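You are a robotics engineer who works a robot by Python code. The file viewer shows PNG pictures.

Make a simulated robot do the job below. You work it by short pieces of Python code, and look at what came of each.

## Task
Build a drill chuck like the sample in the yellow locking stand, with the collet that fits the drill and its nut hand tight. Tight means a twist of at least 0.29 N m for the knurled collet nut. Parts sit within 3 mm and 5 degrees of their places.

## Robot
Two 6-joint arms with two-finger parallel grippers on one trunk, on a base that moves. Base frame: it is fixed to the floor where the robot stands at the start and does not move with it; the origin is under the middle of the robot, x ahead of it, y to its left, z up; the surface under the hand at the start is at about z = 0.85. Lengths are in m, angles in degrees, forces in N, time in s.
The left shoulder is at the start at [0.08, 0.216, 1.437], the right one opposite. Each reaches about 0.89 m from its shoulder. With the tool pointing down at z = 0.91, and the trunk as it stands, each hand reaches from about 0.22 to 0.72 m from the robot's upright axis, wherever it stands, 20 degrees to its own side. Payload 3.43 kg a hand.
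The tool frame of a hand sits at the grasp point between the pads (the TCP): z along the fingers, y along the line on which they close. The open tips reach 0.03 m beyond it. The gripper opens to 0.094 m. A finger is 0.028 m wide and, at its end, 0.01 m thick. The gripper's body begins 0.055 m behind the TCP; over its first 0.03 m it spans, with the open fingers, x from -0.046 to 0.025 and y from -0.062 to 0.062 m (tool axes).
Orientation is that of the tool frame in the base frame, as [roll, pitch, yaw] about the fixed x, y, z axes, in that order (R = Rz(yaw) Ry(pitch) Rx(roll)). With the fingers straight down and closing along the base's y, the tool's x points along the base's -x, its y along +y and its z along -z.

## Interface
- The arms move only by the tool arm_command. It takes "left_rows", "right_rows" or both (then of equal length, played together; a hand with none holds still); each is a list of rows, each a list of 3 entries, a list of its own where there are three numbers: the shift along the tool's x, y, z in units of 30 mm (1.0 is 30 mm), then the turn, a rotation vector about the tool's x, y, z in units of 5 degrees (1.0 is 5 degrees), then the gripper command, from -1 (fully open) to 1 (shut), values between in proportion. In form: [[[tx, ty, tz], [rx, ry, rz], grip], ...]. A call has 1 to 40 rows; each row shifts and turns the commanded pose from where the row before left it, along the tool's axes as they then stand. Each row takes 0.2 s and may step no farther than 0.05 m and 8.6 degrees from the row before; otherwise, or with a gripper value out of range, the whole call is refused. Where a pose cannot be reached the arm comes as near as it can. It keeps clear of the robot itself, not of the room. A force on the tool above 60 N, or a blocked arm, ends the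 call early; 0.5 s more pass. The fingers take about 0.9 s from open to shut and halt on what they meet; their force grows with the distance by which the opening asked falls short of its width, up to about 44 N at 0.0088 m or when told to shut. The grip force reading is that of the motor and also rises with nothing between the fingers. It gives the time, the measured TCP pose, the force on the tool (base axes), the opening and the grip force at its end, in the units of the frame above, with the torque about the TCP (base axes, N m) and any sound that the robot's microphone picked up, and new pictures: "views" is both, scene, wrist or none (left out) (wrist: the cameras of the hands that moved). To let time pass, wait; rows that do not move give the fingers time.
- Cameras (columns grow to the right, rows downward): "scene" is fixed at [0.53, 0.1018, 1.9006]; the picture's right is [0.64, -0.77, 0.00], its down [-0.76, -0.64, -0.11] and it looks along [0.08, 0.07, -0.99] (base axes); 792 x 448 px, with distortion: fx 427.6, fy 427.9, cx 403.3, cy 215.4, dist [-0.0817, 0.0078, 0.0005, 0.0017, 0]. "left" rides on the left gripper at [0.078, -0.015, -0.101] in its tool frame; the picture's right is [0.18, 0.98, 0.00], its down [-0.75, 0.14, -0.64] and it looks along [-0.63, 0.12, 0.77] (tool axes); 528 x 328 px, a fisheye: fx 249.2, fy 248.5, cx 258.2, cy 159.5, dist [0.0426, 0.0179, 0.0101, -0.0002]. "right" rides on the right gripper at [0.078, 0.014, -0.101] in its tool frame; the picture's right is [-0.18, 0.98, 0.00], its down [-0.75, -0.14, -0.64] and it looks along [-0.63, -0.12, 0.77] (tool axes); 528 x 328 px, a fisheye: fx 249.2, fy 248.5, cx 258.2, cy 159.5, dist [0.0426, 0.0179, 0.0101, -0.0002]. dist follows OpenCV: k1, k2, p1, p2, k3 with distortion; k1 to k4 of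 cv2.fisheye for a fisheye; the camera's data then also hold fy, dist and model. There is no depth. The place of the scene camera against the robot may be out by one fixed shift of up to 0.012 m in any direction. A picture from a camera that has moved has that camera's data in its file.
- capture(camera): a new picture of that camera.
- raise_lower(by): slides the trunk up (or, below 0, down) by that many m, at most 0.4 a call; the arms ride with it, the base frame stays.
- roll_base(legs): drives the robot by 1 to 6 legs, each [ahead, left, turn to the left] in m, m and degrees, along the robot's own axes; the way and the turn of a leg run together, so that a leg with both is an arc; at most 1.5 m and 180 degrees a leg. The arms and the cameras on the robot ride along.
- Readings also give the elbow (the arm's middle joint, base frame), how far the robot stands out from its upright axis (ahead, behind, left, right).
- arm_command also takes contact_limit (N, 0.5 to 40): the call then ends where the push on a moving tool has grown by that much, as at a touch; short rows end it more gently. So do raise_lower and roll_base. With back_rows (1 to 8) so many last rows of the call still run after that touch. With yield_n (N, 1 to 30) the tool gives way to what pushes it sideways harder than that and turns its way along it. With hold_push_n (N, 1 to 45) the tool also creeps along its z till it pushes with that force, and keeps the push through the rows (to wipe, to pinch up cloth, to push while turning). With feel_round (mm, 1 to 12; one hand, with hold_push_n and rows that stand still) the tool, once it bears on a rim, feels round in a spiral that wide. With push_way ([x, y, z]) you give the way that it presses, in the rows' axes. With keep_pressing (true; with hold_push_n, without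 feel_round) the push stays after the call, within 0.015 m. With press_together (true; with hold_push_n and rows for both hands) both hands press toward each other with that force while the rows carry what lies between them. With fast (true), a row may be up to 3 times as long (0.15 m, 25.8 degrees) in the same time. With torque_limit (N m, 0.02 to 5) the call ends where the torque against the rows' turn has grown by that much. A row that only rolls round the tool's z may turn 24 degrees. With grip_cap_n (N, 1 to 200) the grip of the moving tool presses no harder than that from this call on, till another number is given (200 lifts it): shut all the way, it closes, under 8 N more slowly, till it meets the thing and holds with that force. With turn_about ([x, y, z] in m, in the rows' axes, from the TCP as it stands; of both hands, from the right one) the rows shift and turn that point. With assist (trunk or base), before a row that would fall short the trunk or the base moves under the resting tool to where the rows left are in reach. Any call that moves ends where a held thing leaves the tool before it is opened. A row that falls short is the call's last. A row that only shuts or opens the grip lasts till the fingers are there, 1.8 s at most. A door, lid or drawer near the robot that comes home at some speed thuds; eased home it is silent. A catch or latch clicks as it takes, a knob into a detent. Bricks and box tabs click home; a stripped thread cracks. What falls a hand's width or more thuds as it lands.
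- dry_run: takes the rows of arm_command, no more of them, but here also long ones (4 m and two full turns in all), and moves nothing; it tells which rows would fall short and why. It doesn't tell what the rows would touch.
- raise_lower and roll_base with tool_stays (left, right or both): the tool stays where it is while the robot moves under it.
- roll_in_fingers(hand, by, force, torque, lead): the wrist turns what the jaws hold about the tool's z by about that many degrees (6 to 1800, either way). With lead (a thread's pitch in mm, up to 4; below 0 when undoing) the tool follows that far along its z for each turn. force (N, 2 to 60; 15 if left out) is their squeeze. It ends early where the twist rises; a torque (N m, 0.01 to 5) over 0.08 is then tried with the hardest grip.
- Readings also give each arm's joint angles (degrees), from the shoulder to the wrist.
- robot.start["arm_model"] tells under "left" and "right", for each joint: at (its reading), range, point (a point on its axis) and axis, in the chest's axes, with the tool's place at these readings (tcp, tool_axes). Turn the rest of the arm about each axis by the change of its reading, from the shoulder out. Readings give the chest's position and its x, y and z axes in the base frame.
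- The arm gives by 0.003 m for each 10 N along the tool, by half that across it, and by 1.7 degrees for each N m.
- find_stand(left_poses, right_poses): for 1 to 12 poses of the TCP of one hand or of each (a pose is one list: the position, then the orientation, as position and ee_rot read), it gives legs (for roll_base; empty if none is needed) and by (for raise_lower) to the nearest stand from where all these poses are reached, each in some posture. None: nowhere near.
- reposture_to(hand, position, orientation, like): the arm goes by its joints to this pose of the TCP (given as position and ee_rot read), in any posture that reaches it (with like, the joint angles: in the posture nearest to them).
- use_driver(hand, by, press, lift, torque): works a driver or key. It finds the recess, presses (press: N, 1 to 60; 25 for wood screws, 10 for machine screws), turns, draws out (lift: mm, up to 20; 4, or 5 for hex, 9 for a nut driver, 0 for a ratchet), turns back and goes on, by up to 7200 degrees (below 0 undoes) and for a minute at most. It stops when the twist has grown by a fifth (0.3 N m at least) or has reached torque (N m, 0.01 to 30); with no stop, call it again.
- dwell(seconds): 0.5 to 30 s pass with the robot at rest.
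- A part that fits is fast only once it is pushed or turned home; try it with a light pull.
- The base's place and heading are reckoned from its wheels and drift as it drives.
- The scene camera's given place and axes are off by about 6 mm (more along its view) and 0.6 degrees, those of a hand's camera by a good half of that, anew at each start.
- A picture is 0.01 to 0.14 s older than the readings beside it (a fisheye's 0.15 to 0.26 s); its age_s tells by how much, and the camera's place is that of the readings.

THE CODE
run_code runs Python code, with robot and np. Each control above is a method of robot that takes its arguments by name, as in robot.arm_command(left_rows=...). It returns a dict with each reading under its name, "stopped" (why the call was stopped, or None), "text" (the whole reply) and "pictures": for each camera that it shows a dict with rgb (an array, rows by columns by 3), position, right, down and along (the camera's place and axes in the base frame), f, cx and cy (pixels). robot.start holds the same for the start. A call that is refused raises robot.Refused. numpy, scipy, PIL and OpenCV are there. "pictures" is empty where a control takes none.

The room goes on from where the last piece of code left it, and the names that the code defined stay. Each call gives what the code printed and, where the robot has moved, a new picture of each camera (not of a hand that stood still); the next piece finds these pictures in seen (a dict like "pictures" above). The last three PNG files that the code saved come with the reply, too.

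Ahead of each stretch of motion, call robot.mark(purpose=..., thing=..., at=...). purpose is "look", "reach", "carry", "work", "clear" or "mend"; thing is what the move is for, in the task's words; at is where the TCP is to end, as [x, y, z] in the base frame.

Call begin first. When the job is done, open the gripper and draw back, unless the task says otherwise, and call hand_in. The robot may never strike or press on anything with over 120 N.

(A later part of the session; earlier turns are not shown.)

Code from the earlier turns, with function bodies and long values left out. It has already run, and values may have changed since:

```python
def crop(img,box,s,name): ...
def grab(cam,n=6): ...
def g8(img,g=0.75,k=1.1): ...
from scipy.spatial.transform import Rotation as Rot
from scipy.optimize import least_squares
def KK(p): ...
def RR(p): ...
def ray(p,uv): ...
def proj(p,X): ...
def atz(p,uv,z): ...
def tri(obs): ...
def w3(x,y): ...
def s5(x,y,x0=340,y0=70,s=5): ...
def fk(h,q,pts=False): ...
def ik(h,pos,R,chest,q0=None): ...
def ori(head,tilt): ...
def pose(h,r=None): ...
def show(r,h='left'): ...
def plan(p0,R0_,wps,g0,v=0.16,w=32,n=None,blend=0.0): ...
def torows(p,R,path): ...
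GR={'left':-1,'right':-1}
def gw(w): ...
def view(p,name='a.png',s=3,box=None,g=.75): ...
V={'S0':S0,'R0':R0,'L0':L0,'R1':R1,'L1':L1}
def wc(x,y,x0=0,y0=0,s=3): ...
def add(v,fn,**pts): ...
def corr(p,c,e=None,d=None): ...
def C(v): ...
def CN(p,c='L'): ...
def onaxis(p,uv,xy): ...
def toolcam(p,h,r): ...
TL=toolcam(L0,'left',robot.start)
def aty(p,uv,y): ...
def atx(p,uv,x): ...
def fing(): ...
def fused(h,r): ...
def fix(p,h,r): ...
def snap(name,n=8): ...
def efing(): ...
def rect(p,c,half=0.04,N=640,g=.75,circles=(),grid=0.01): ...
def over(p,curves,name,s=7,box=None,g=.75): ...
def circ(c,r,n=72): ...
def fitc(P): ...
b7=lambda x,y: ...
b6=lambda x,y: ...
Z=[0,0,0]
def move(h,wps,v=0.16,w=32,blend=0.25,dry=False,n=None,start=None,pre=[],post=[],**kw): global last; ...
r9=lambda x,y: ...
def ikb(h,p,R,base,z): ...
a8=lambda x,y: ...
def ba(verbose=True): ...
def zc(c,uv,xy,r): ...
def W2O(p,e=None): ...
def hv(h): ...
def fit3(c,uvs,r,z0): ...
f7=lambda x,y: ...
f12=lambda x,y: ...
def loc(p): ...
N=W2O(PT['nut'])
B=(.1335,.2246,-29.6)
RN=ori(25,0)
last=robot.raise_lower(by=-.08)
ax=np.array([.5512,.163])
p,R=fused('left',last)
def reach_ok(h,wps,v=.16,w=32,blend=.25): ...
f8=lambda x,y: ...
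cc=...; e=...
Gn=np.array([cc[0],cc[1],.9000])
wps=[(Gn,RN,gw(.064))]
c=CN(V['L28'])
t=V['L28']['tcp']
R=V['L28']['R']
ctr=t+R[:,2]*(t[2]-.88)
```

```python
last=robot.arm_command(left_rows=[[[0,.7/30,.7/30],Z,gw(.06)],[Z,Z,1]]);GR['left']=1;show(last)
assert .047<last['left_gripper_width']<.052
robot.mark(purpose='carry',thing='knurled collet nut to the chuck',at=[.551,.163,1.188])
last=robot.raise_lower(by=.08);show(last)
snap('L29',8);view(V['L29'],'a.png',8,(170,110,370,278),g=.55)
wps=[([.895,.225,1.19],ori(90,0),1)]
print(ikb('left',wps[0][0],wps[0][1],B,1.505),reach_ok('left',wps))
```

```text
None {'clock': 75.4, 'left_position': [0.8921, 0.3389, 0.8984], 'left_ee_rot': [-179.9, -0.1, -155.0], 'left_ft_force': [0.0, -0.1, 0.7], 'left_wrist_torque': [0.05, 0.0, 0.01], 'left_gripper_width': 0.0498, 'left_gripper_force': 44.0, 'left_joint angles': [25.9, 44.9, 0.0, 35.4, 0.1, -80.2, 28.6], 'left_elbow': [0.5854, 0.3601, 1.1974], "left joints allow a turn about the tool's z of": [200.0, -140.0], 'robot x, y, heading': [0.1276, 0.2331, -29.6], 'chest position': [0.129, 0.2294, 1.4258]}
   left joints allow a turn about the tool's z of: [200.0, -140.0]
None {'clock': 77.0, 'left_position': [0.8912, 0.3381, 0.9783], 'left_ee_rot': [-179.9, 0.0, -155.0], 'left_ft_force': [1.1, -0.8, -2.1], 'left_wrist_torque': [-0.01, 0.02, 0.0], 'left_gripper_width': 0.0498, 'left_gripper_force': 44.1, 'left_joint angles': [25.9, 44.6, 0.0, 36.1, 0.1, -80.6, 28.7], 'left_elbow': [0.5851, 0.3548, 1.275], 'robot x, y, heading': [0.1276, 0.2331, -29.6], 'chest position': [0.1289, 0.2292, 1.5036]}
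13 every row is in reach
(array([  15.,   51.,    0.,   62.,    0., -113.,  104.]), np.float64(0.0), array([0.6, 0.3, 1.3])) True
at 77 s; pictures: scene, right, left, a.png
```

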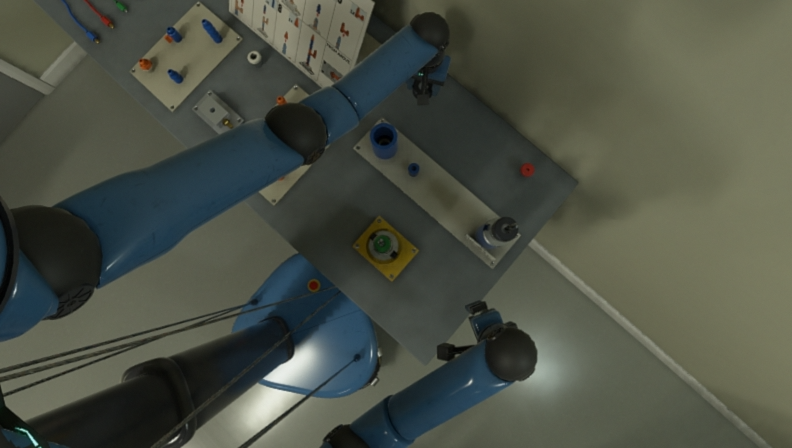

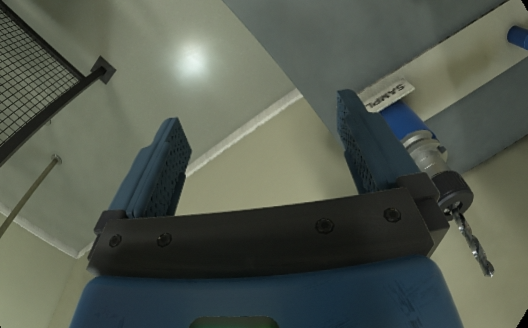

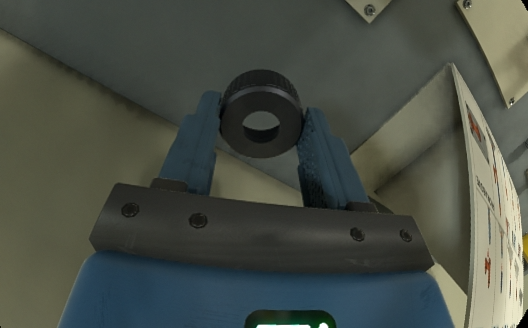

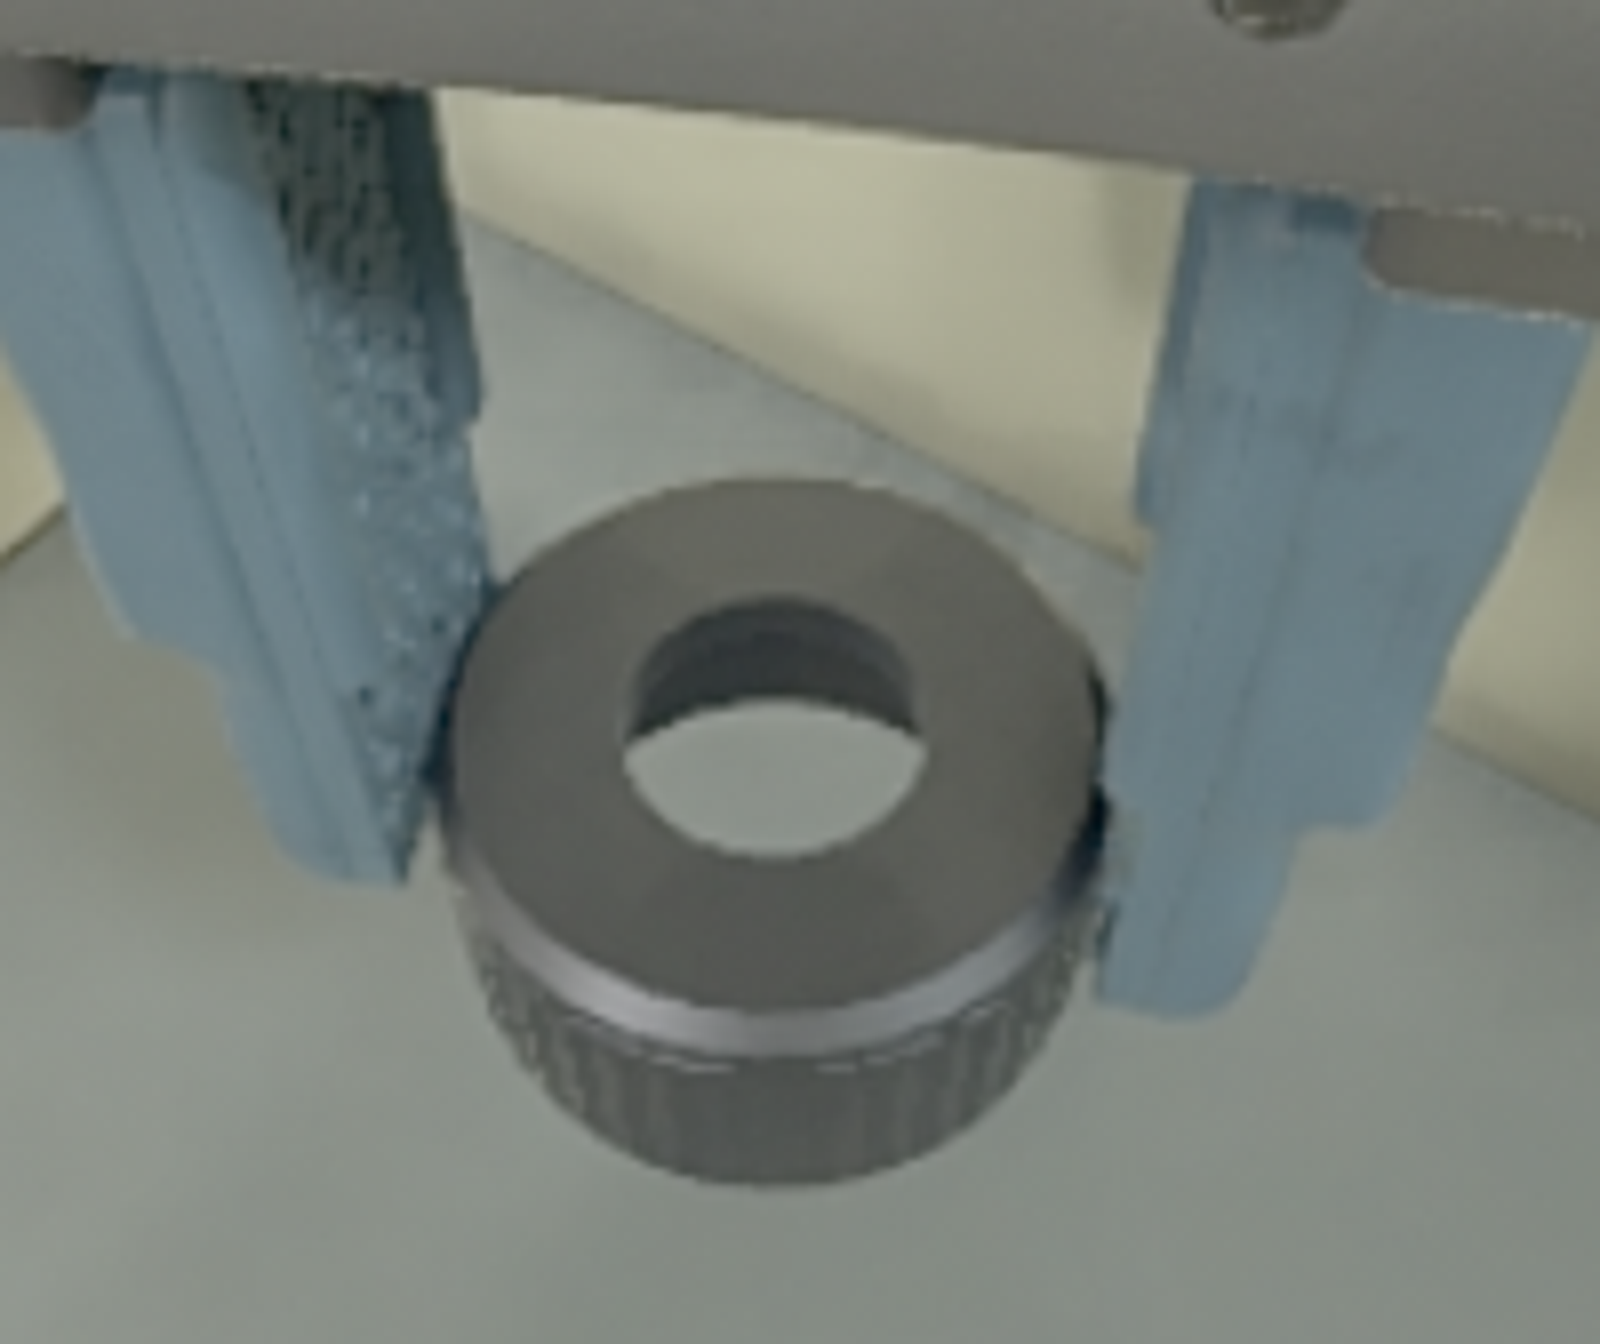

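```python
move('left',wps)
p,R=fused('left',last)
assert np.linalg.norm(p-wps[0][0])<.005 and last['left_gripper_width']>.047
d=Rot.from_euler('z',29.6,degrees=True).apply(np.r_[ax-p[:2],0]);print(d)
last=robot.roll_base(legs=[[float(d[0]),float(d[1]),0]]);show(last);EPOCH=2
last=robot.dwell(seconds=.5);show(last)
snap('L30',12);view(V['L30'],'a.png',9,(180,160,340,328),g=.6)
```

```text
None {'clock': 80.4, 'left_position': [0.896, 0.2255, 1.189], 'left_ee_rot': [-179.9, -0.2, -90.0], 'left_ft_force': [0.2, 0.3, -2.2], 'left_wrist_torque': [0.01, -0.01, -0.02], 'left_gripper_width': 0.0498, 'left_gripper_force': 44.8, 'left_joint angles': [15.3, 50.4, 0.0, 62.9, 0.2, -113.3, 104.4], 'left_elbow': [0.5972, 0.2965, 1.301], "left joints allow a turn about the tool's z of": [270.0, -60.0], 'robot x, y, heading': [0.1276, 0.2331, -29.6], 'chest position': [0.1292, 0.229, 1.5036]}
   left joints allow a turn about the tool's z of: [270.0, -60.0]
fused [0.8957 0.2257 1.1886] err mm [ 0.7  0.7 -1.4] deg [-0.19 -0.04  0.01]
[-0.2685 -0.2247  0.    ]
None {'clock': 83.1, 'left_position': [0.552, 0.151, 1.187], 'left_ee_rot': [179.7, -0.2, -90.3], 'left_ft_force': [0.5, 0.5, -2.0], 'left_wrist_torque': [0.04, 0.01, -0.01], 'left_gripper_width': 0.0498, 'left_gripper_force': 44.1, 'left_joint angles': [15.3, 50.5, 0.0, 62.8, 0.2, -113.3, 104.4], 'left_elbow': [0.2566, 0.228, 1.3004], 'robot x, y, heading': [-0.2205, 0.1583, -29.9], 'chest position': [-0.214, 0.1605, 1.5053]}
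None {'clock': 83.6, 'left_position': [0.549, 0.1512, 1.1884], 'left_ee_rot': [-180.0, -0.2, -90.4], 'left_ft_force': [0.0, 0.7, -0.9], 'left_mean force': [0.36, -0.05, -1.81], 'left_wrist_torque': [0.01, 0.0, -0.02], 'left_gripper_width': 0.0498, 'left_gripper_force': 44.4, 'left_joint angles': [15.2, 50.5, 0.0, 62.8, 0.2, -113.3, 104.4], 'left_elbow': [0.2511, 0.2288, 1.3041], 'robot x, y, heading': [-0.221, 0.1583, -29.9], 'chest position': [-0.2169, 0.1593, 1.5047]}
at 84 s; pictures: scene, right, left, a.png
```

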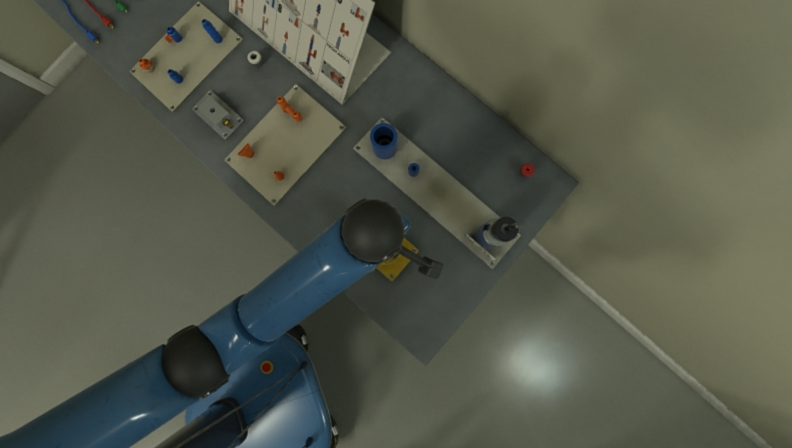

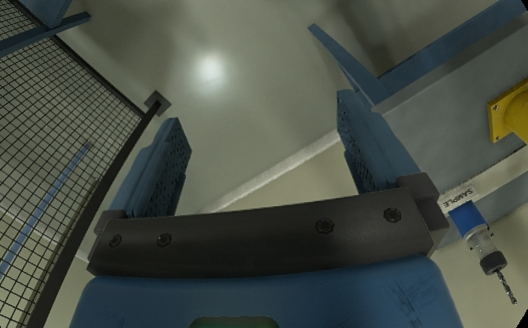

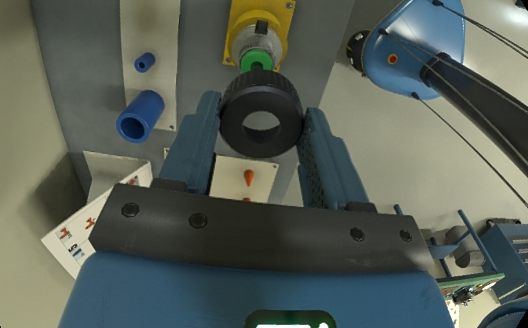

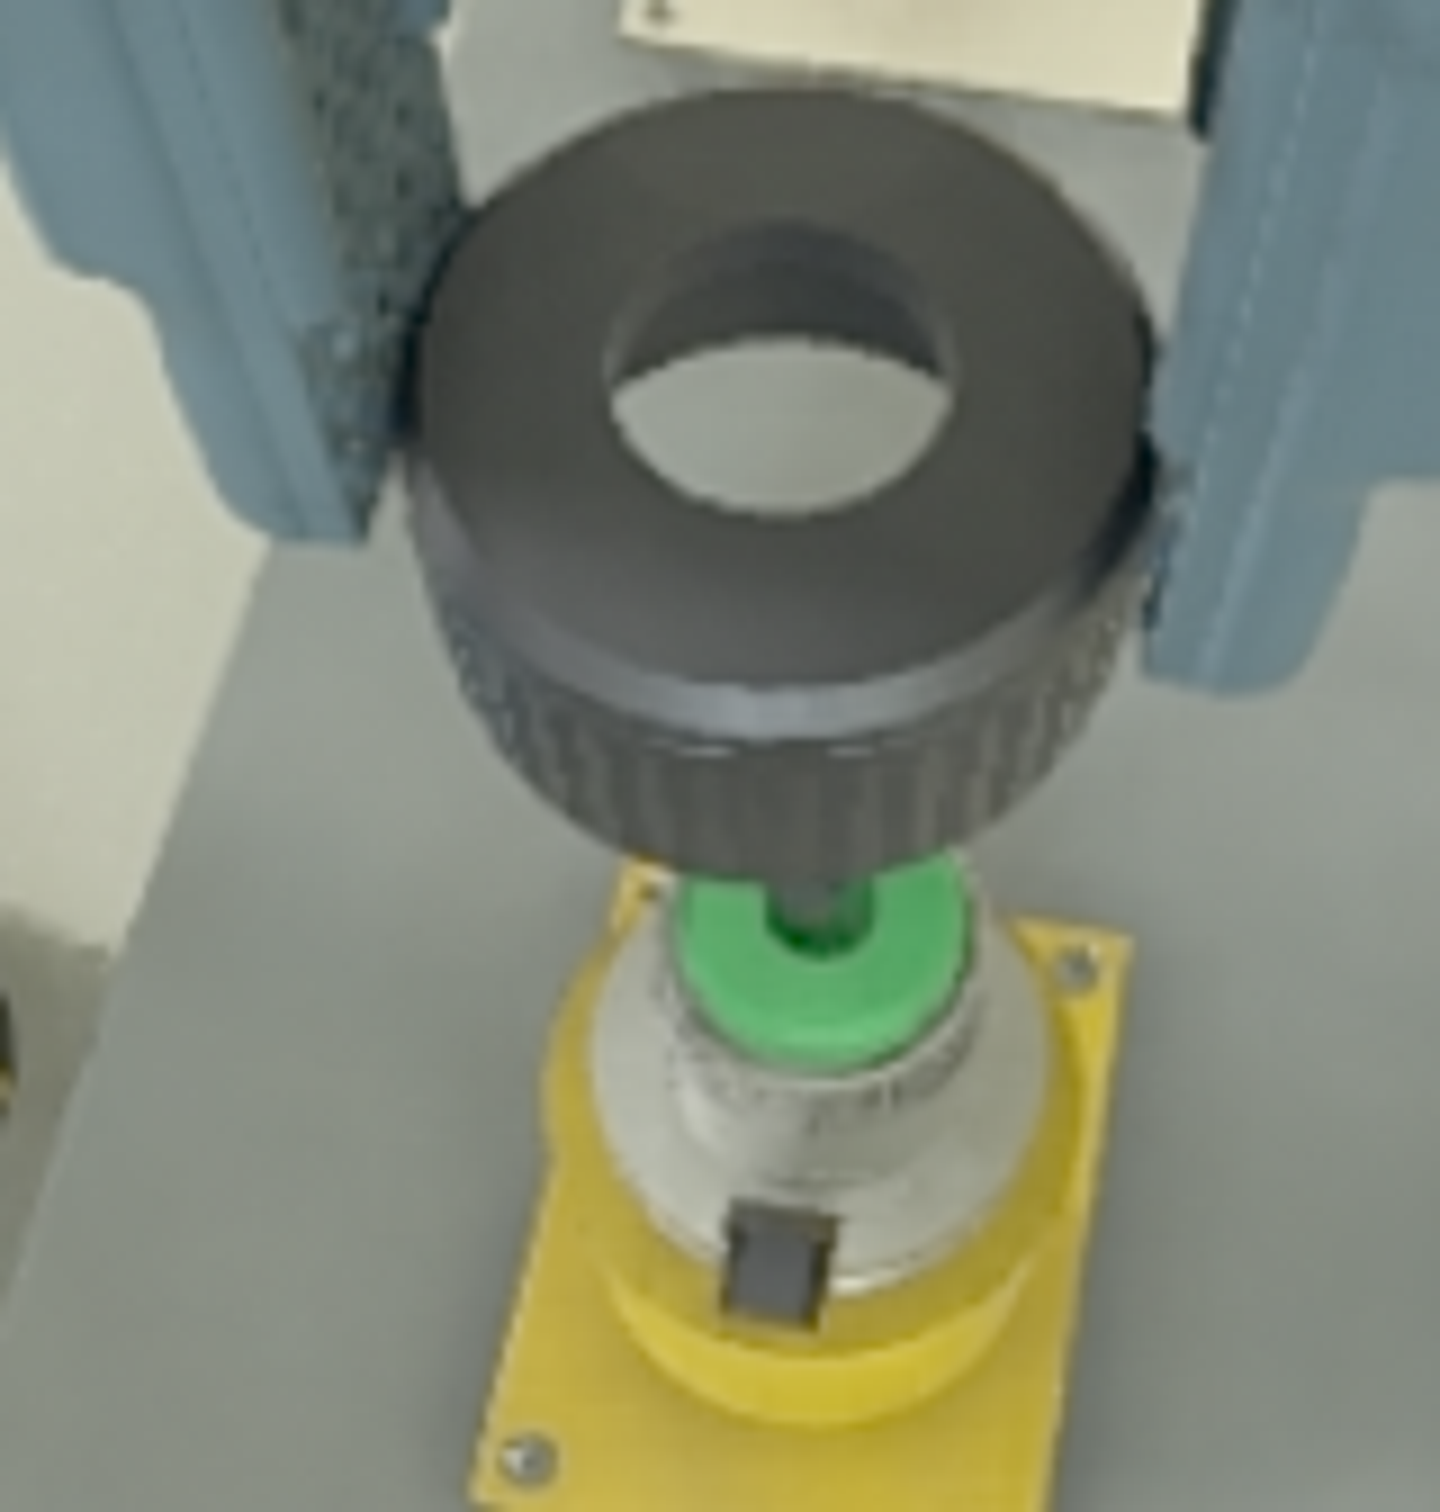

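```python
c=CN(V['L30']);f9=lambda x,y:wc(x,y,180,160,9);t=V['L30']['tcp'];R=V['L30']['R']
hole=atz(c,f9(820,906),1.0437);print(hole,t,(atz(c,f9(527,1461),.8622)+atz(c,f9(1077,968),.8622))/2)
cam=CN(TL);print('nut in tool',fitc(np.array([atz(cam,f9(*q),.0200) for q in [(790,221),(905,268),(956,375),(905,472),(780,517),(660,470),(607,365),(665,264)]])))
RV=ori(89.6,0)
wps=[([hole[0],hole[1],1.178],RV,1),([hole[0],hole[1],1.118],RV,1)]
assert np.linalg.norm(hole[:2]-t[:2])<.025 and reach_ok('left',wps,v=.025)
robot.mark(purpose='carry',thing='knurled collet nut over the drill onto the holder',at=[hole[0],hole[1],1.08])
move('left',wps,v=.025,contact_limit=5,start=(t,R),post=[[Z,Z,1]]*2)
snap('L31',12);view(V['L31'],'a.png',8,(180,130,350,328),g=.6)
```

```text
[0.5505 0.1579 1.0437] [0.5489 0.1509 1.1889] [0.5494 0.1588 0.8622]
nut in tool (array([ 0.0001, -0.0003,  0.011 ]), np.float64(0.0002))
17 every row is in reach
None {'clock': 87.6, 'left_position': [0.5494, 0.1586, 1.1177], 'left_ee_rot': [-180.0, -0.2, -90.4], 'left_ft_force': [0.2, 0.1, -0.9], 'left_mean force': [-0.56, 0.06, -1.97], 'left_wrist_torque': [0.0, 0.0, -0.01], 'left_gripper_width': 0.0498, 'left_gripper_force': 44.4, 'left_joint angles': [16.0, 47.2, 0.0, 56.2, 0.2, -103.3, 103.6], 'left_elbow': [0.2417, 0.235, 1.2853], "left joints allow a turn about the tool's z of": [270.0, -60.0], 'robot x, y, heading': [-0.2208, 0.1583, -29.9], 'chest position': [-0.2168, 0.1594, 1.5047]}
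   left joints allow a turn about the tool's z of: [270.0, -60.0]
fused [0.5497 0.1589 1.1178] err mm [-0.8  1.  -0.2] deg [-0.2  -0.01  0.02]
at 88 s; pictures: scene, left, a.png
```

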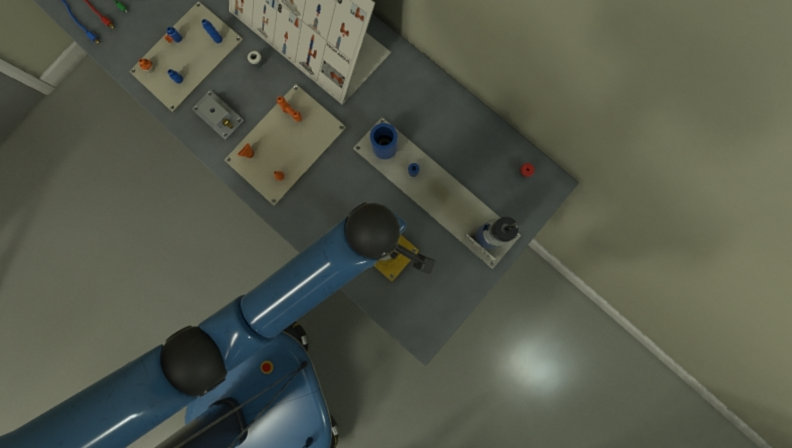

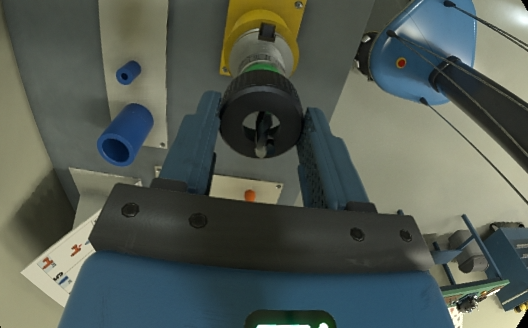

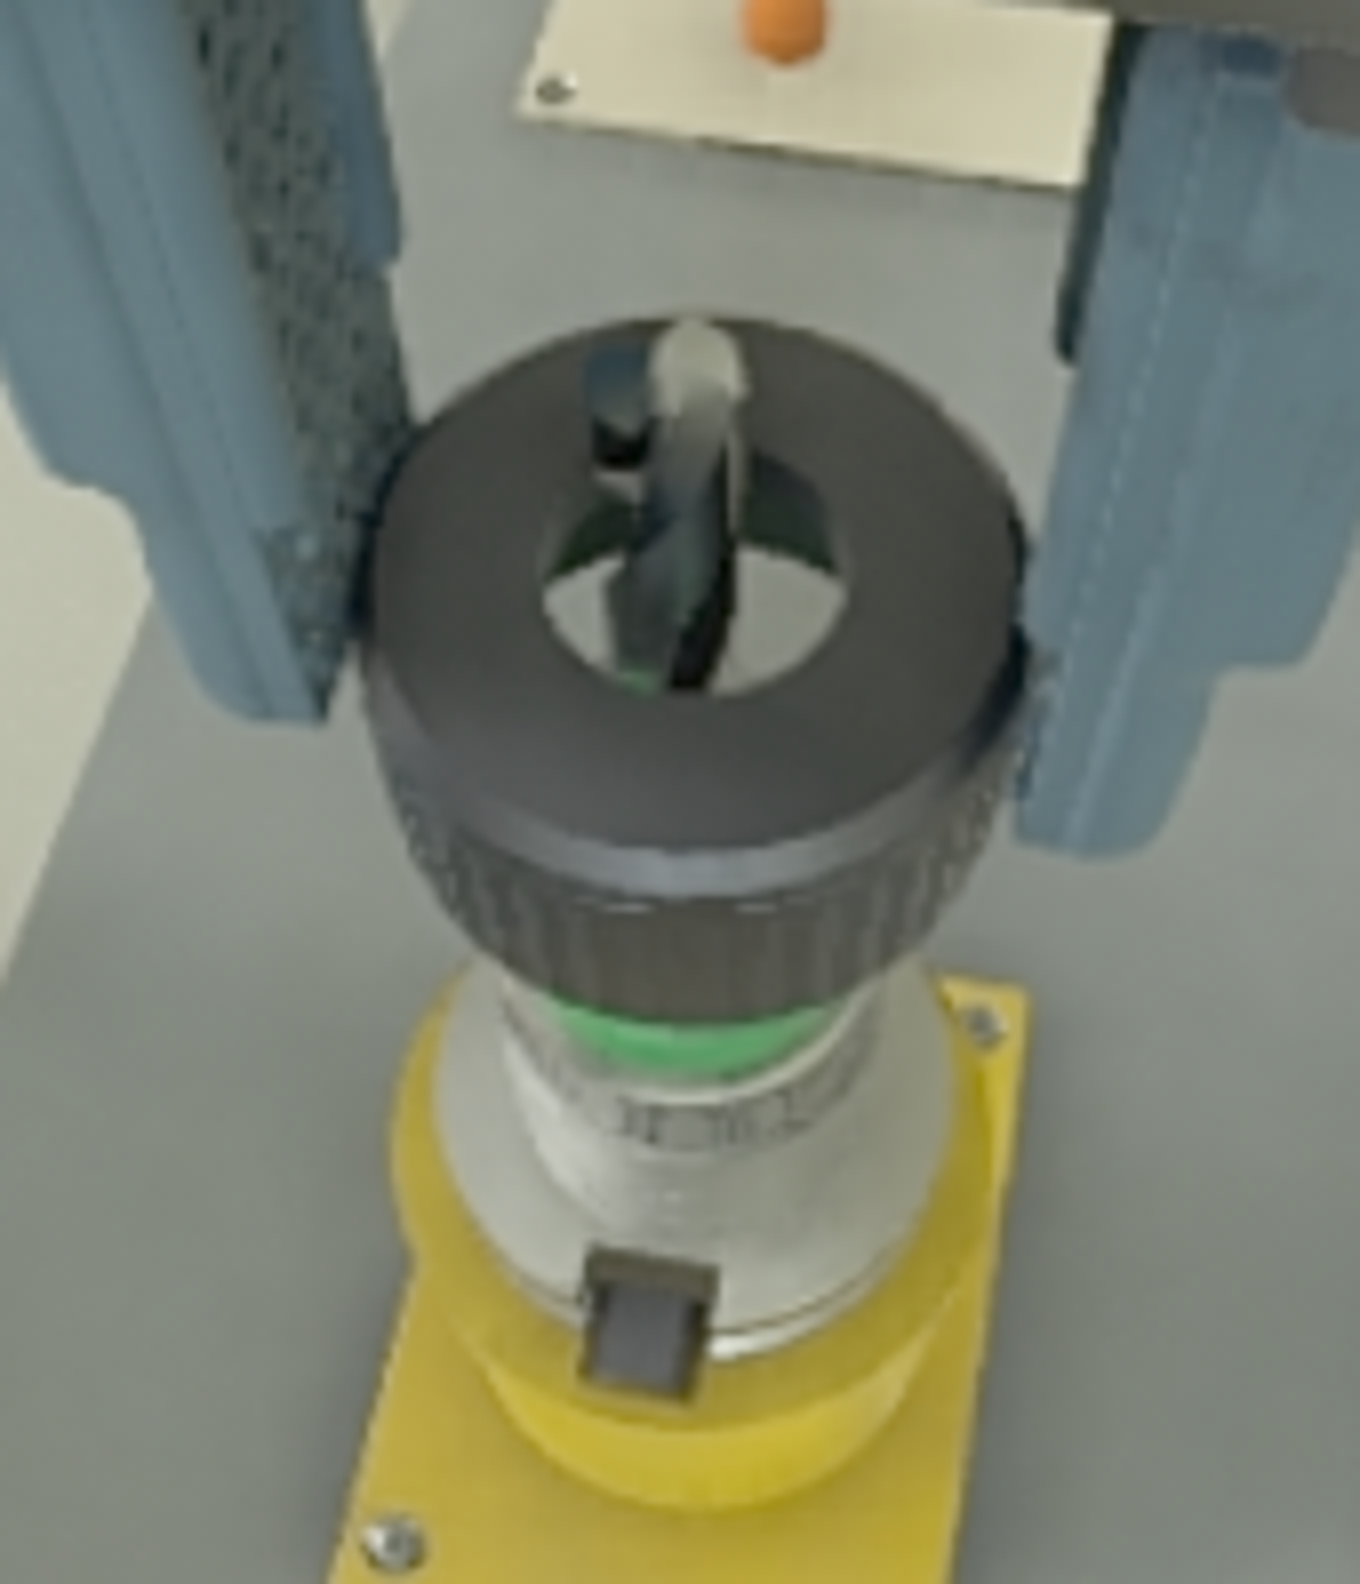

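```python
c=CN(V['L31']);f8=lambda x,y:wc(x,y,180,130,8);t=V['L31']['tcp'];R=V['L31']['R'];print(t)
def fitr(P,r): return least_squares(lambda x:np.hypot(P[:,0]-x[0],P[:,1]-x[1])-r,t[:2]).x
print('tip',atz(c,f8(666,385),1.1205))
print('collet',fitr(np.array([atz(c,f8(*q),1.0343) for q in [(545,1005),(600,1055),(690,1078),(770,1060),(830,1012)]]),.0165))
P=np.array([atz(c,f8(*q),.9805) for q in [(455,985),(437,1080),(470,1200),(530,1268),(800,1305),(890,1235),(945,1130),(950,1040)]]);print('flange',fitc(P))
nb=t+R@np.array([0,-.0003,.05]);print('nut bottom',nb)
over(c,[circ([*nb[:2],1.0343],.0165),circ([*nb[:2],.9805],.0315),circ([*nb[:2],1.1205],.005,24),circ(nb+[0,0,.002],.025)],'a.png',8,(180,130,350,328),g=.6)
```

```text
[0.5498 0.1592 1.1179]
tip [0.5489 0.1574 1.1205]
collet [0.549  0.1576]
flange (array([0.5482, 0.1596, 0.0315]), np.float64(0.0004))
nut bottom [0.5501 0.159  1.0679]
at 88 s; pictures: a.png
```

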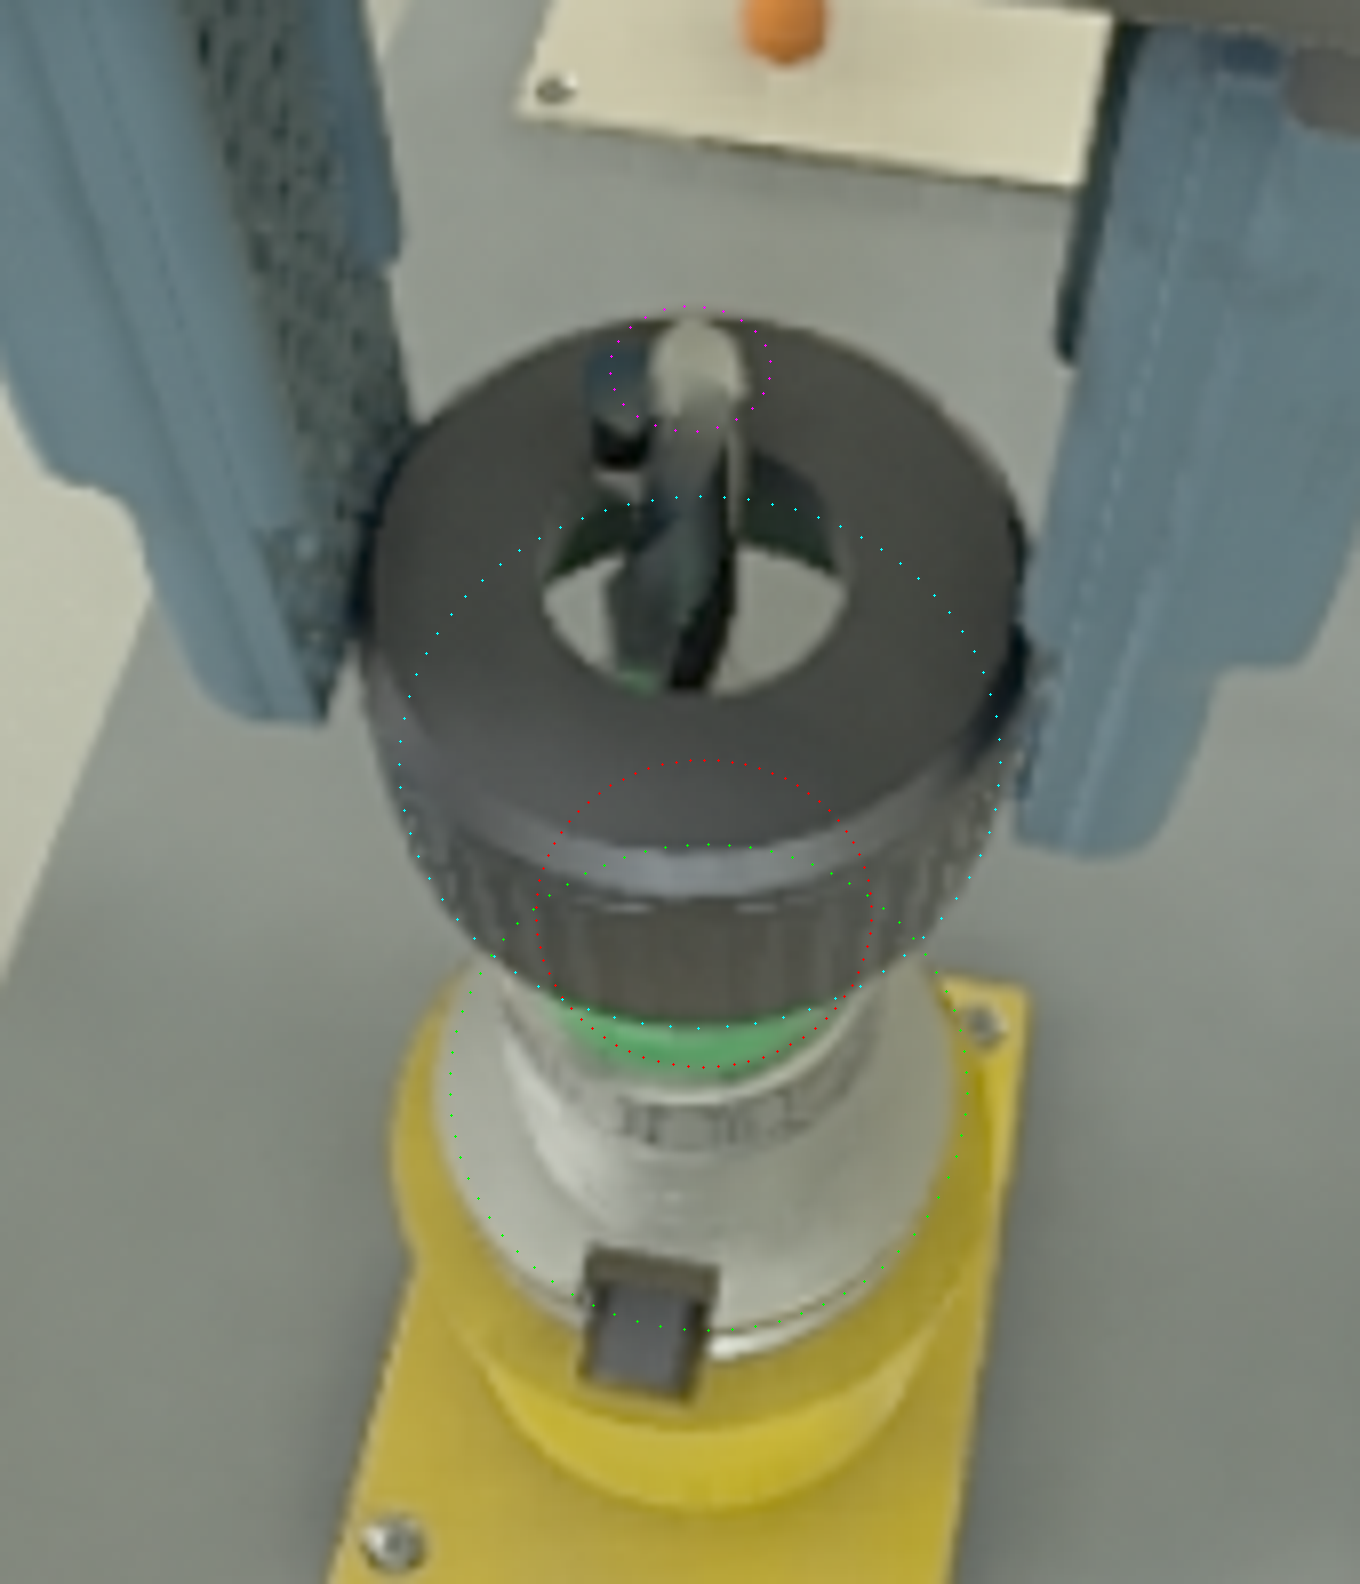

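```python
q=t+[-.0012,-.0009,0]
move('left',[([q[0],q[1],1.108],R,1),([q[0],q[1],1.071],R,1)],v=.018,contact_limit=7,start=(t,R))
snap('L32',12);view(V['L32'],'a.png',7,(180,100,350,328),g=.6)
```

```text
None {'clock': 91.1, 'left_position': [0.548, 0.1593, 1.0725], 'left_ee_rot': [-179.9, -0.1, -90.4], 'left_ft_force': [-0.3, 4.0, 2.4], 'left_wrist_torque': [0.03, -0.02, -0.02], 'left_gripper_width': 0.0498, 'left_gripper_force': 44.1, 'left_joint angles': [15.9, 46.5, 0.0, 49.5, 0.0, -95.8, 103.7], 'left_elbow': [0.2383, 0.2359, 1.2807], "left joints allow a turn about the tool's z of": [270.0, -60.0], 'robot x, y, heading': [-0.2208, 0.1584, -29.9], 'chest position': [-0.2187, 0.1604, 1.504]}
   left joints allow a turn about the tool's z of: [270.0, -60.0]
fused [0.5482 0.1596 1.0728] err mm [-0.4  1.3  1.8] deg [ 0.09 -0.12 -0.05]
at 91 s; pictures: scene, left, a.png
```

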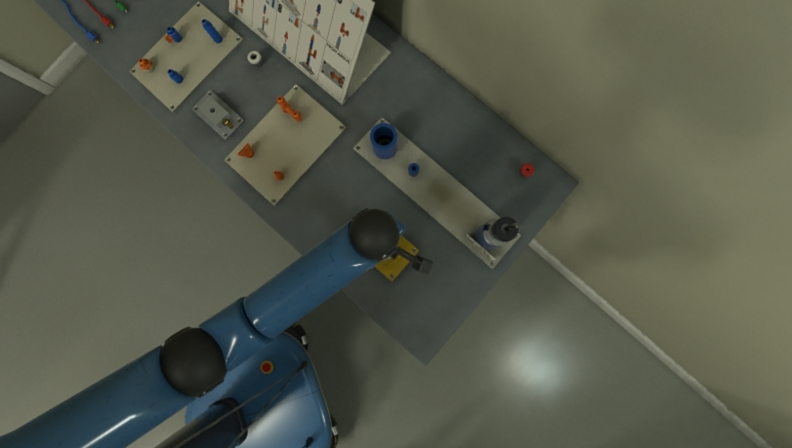

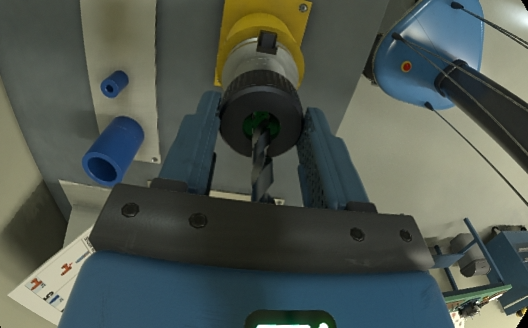

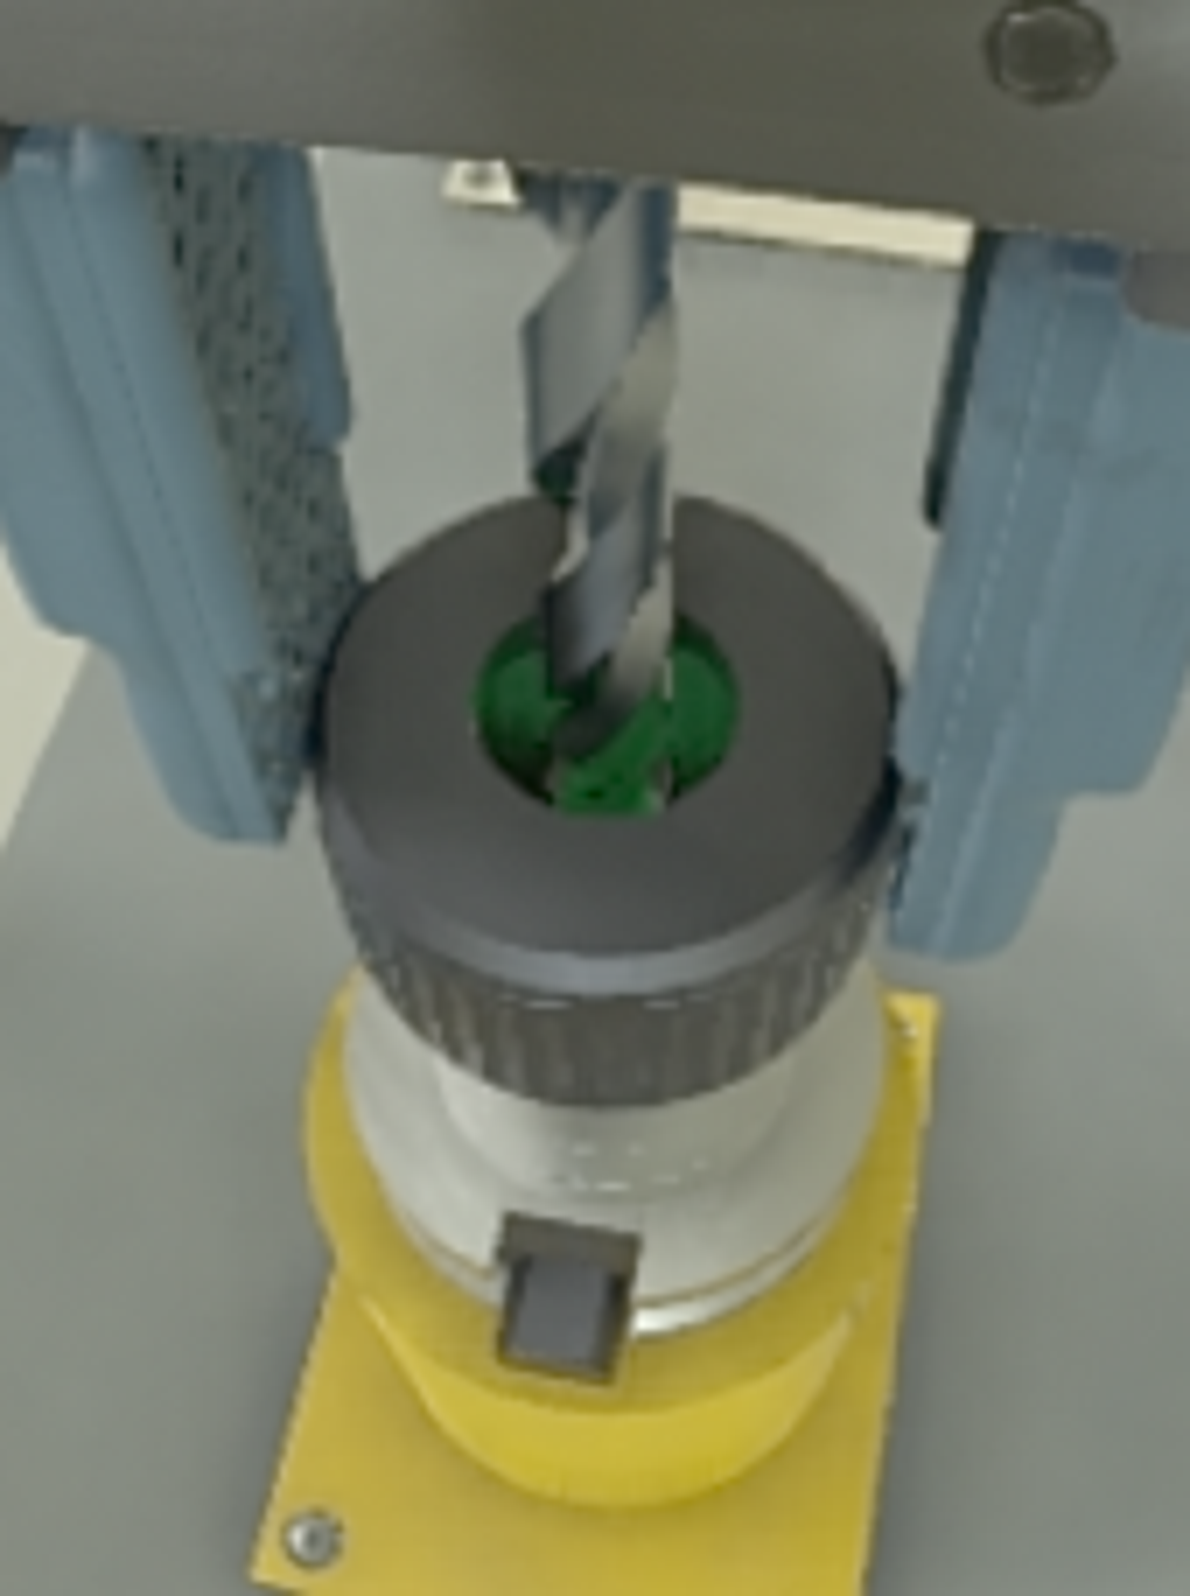

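```python
robot.mark(purpose='work',thing='knurled collet nut',at=[.5483,.1594,1.070])
rows=[[[-.7/30,0,.3/30],[0,0,1.4],1]]+[[Z,[0,0,a/5],1] for a in [14]+[21]*10+[14,7]]
print(robot.dry_run(left_rows=rows)['text'])
last=robot.arm_command(left_rows=rows,torque_limit=.25);show(last);print(fused('left',last)[0])
snap('L33',12);view(V['L33'],'a.png',7,(180,100,350,328),g=.6)
```

```text
every row is in reach
None {'clock': 94.3, 'left_position': [0.5488, 0.1577, 1.0723], 'left_ee_rot': [-179.9, -0.1, 17.2], 'left_ft_force': [0.1, 0.4, 3.4], 'left_wrist_torque': [0.0, -0.01, 0.04], 'left_gripper_width': 0.0498, 'left_gripper_force': 44.4, 'left_joint angles': [15.8, 46.5, 0.0, 49.3, -0.1, -95.8, -148.7], 'left_elbow': [0.2383, 0.2359, 1.2807], "left joints allow a turn about the tool's z of": [20.0, -320.0], 'robot x, y, heading': [-0.2208, 0.1583, -29.9], 'chest position': [-0.2188, 0.1603, 1.5048]}
   left joints allow a turn about the tool's z of: [20.0, -320.0]
[0.5484 0.1582 1.0725]
at 94 s; pictures: scene, left, a.png
```

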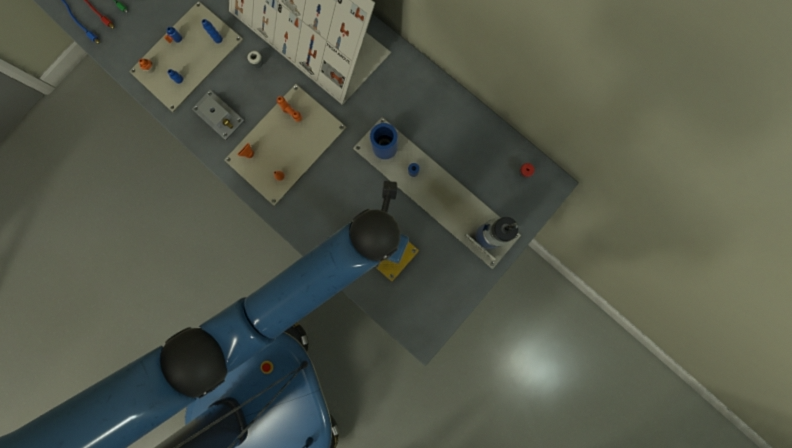

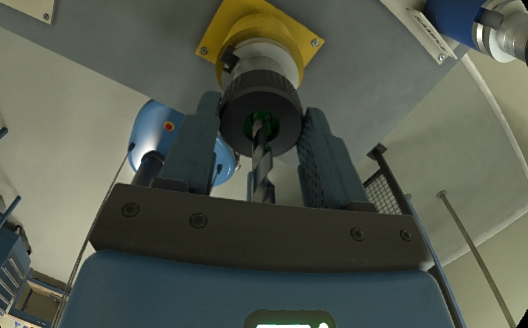

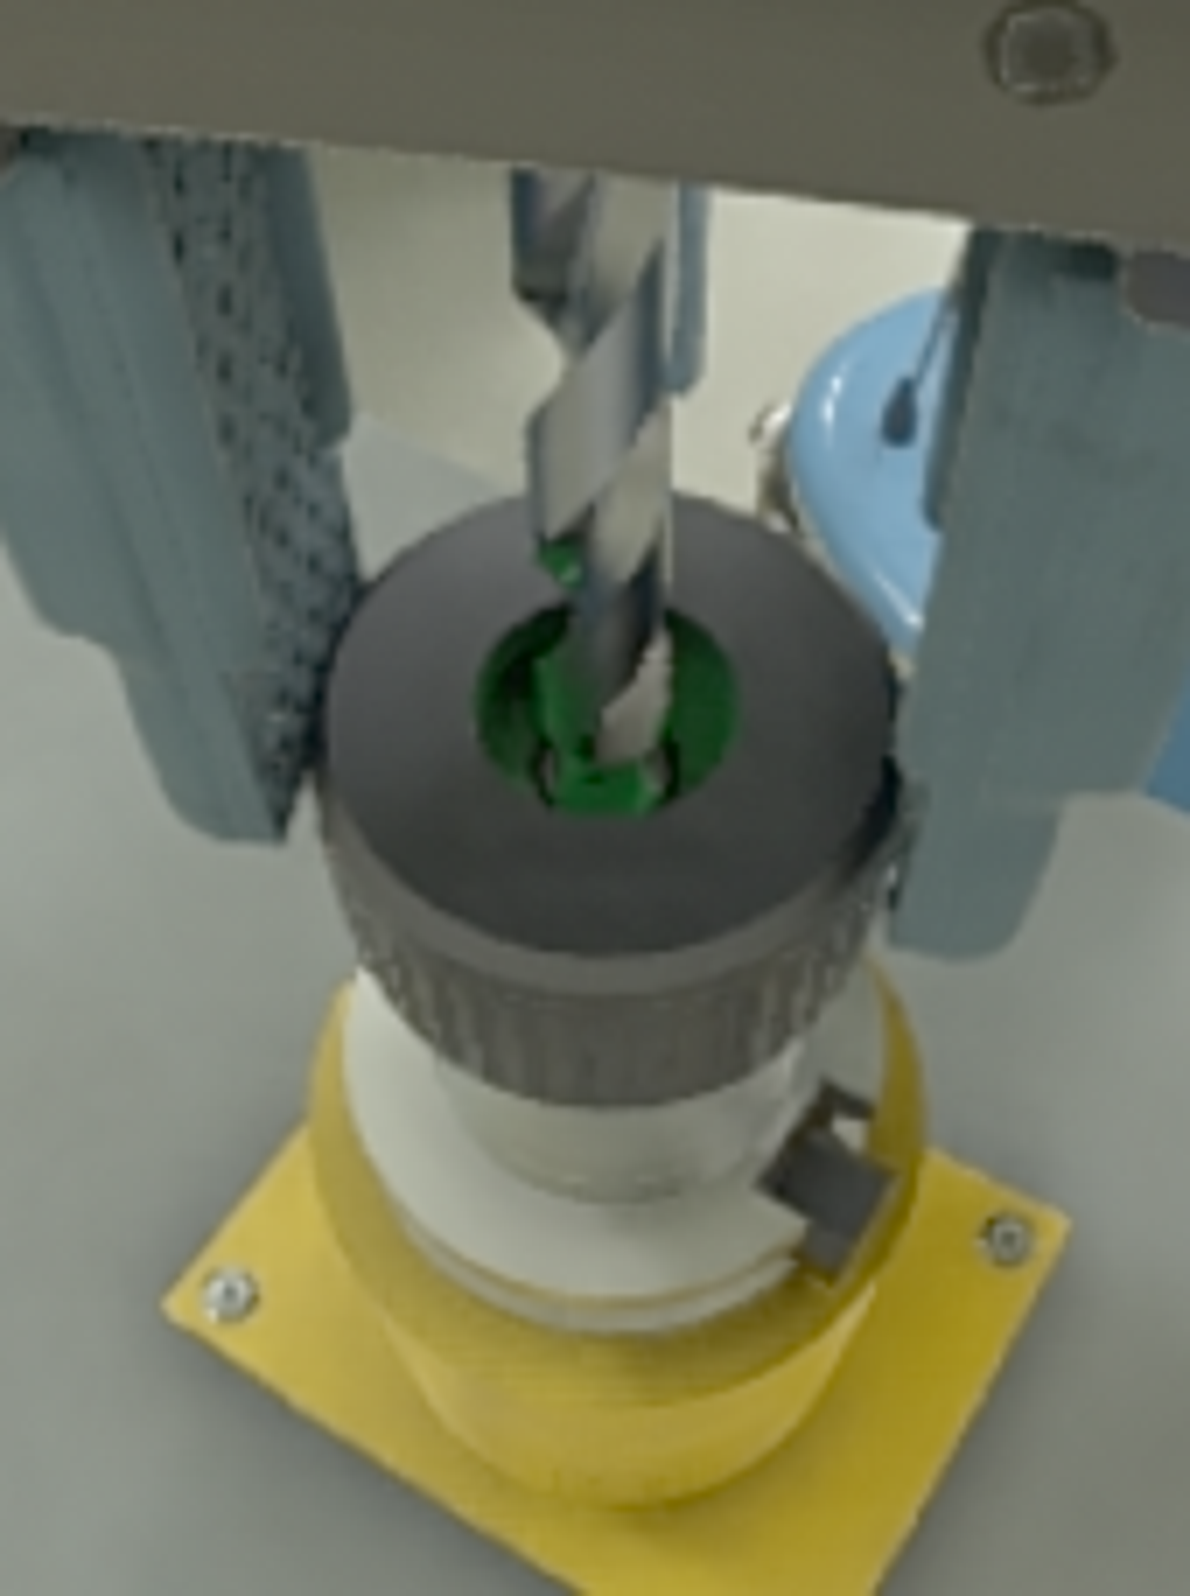

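```python
go=gw(.060)
rows=[[[0,0,-.5/30],Z,go],[Z,Z,go]]+[[Z,[0,0,-a/5],go] for a in [8,17]+[23.6]*11+[17,8]]
assert 'every row' in robot.dry_run(left_rows=rows)['text']
last=robot.arm_command(left_rows=rows);GR['left']=go;show(last);print(fused('left',last)[0])
snap('L34',12);view(V['L34'],'a.png',7,(180,100,350,328),g=.6)
```

```text
None {'clock': 99.1, 'left_position': [0.5502, 0.1574, 1.0702], 'left_ee_rot': [-179.8, 0.1, -32.8], 'left_ft_force': [0.1, 1.8, -0.5], 'left_wrist_torque': [-0.01, 0.02, -0.01], 'left_gripper_width': 0.0599, 'left_gripper_force': 0.1, 'left_joint angles': [15.8, 46.6, 0.0, 48.7, -0.1, -95.4, 161.3], 'left_elbow': [0.2353, 0.2351, 1.2829], "left joints allow a turn about the tool's z of": [330.0, -10.0], 'robot x, y, heading': [-0.2208, 0.1583, -29.9], 'chest position': [-0.2167, 0.1586, 1.5046]}
   left joints allow a turn about the tool's z of: [330.0, -10.0]
[0.55   0.1575 1.0702]
at 99 s; pictures: scene, left, a.png
```

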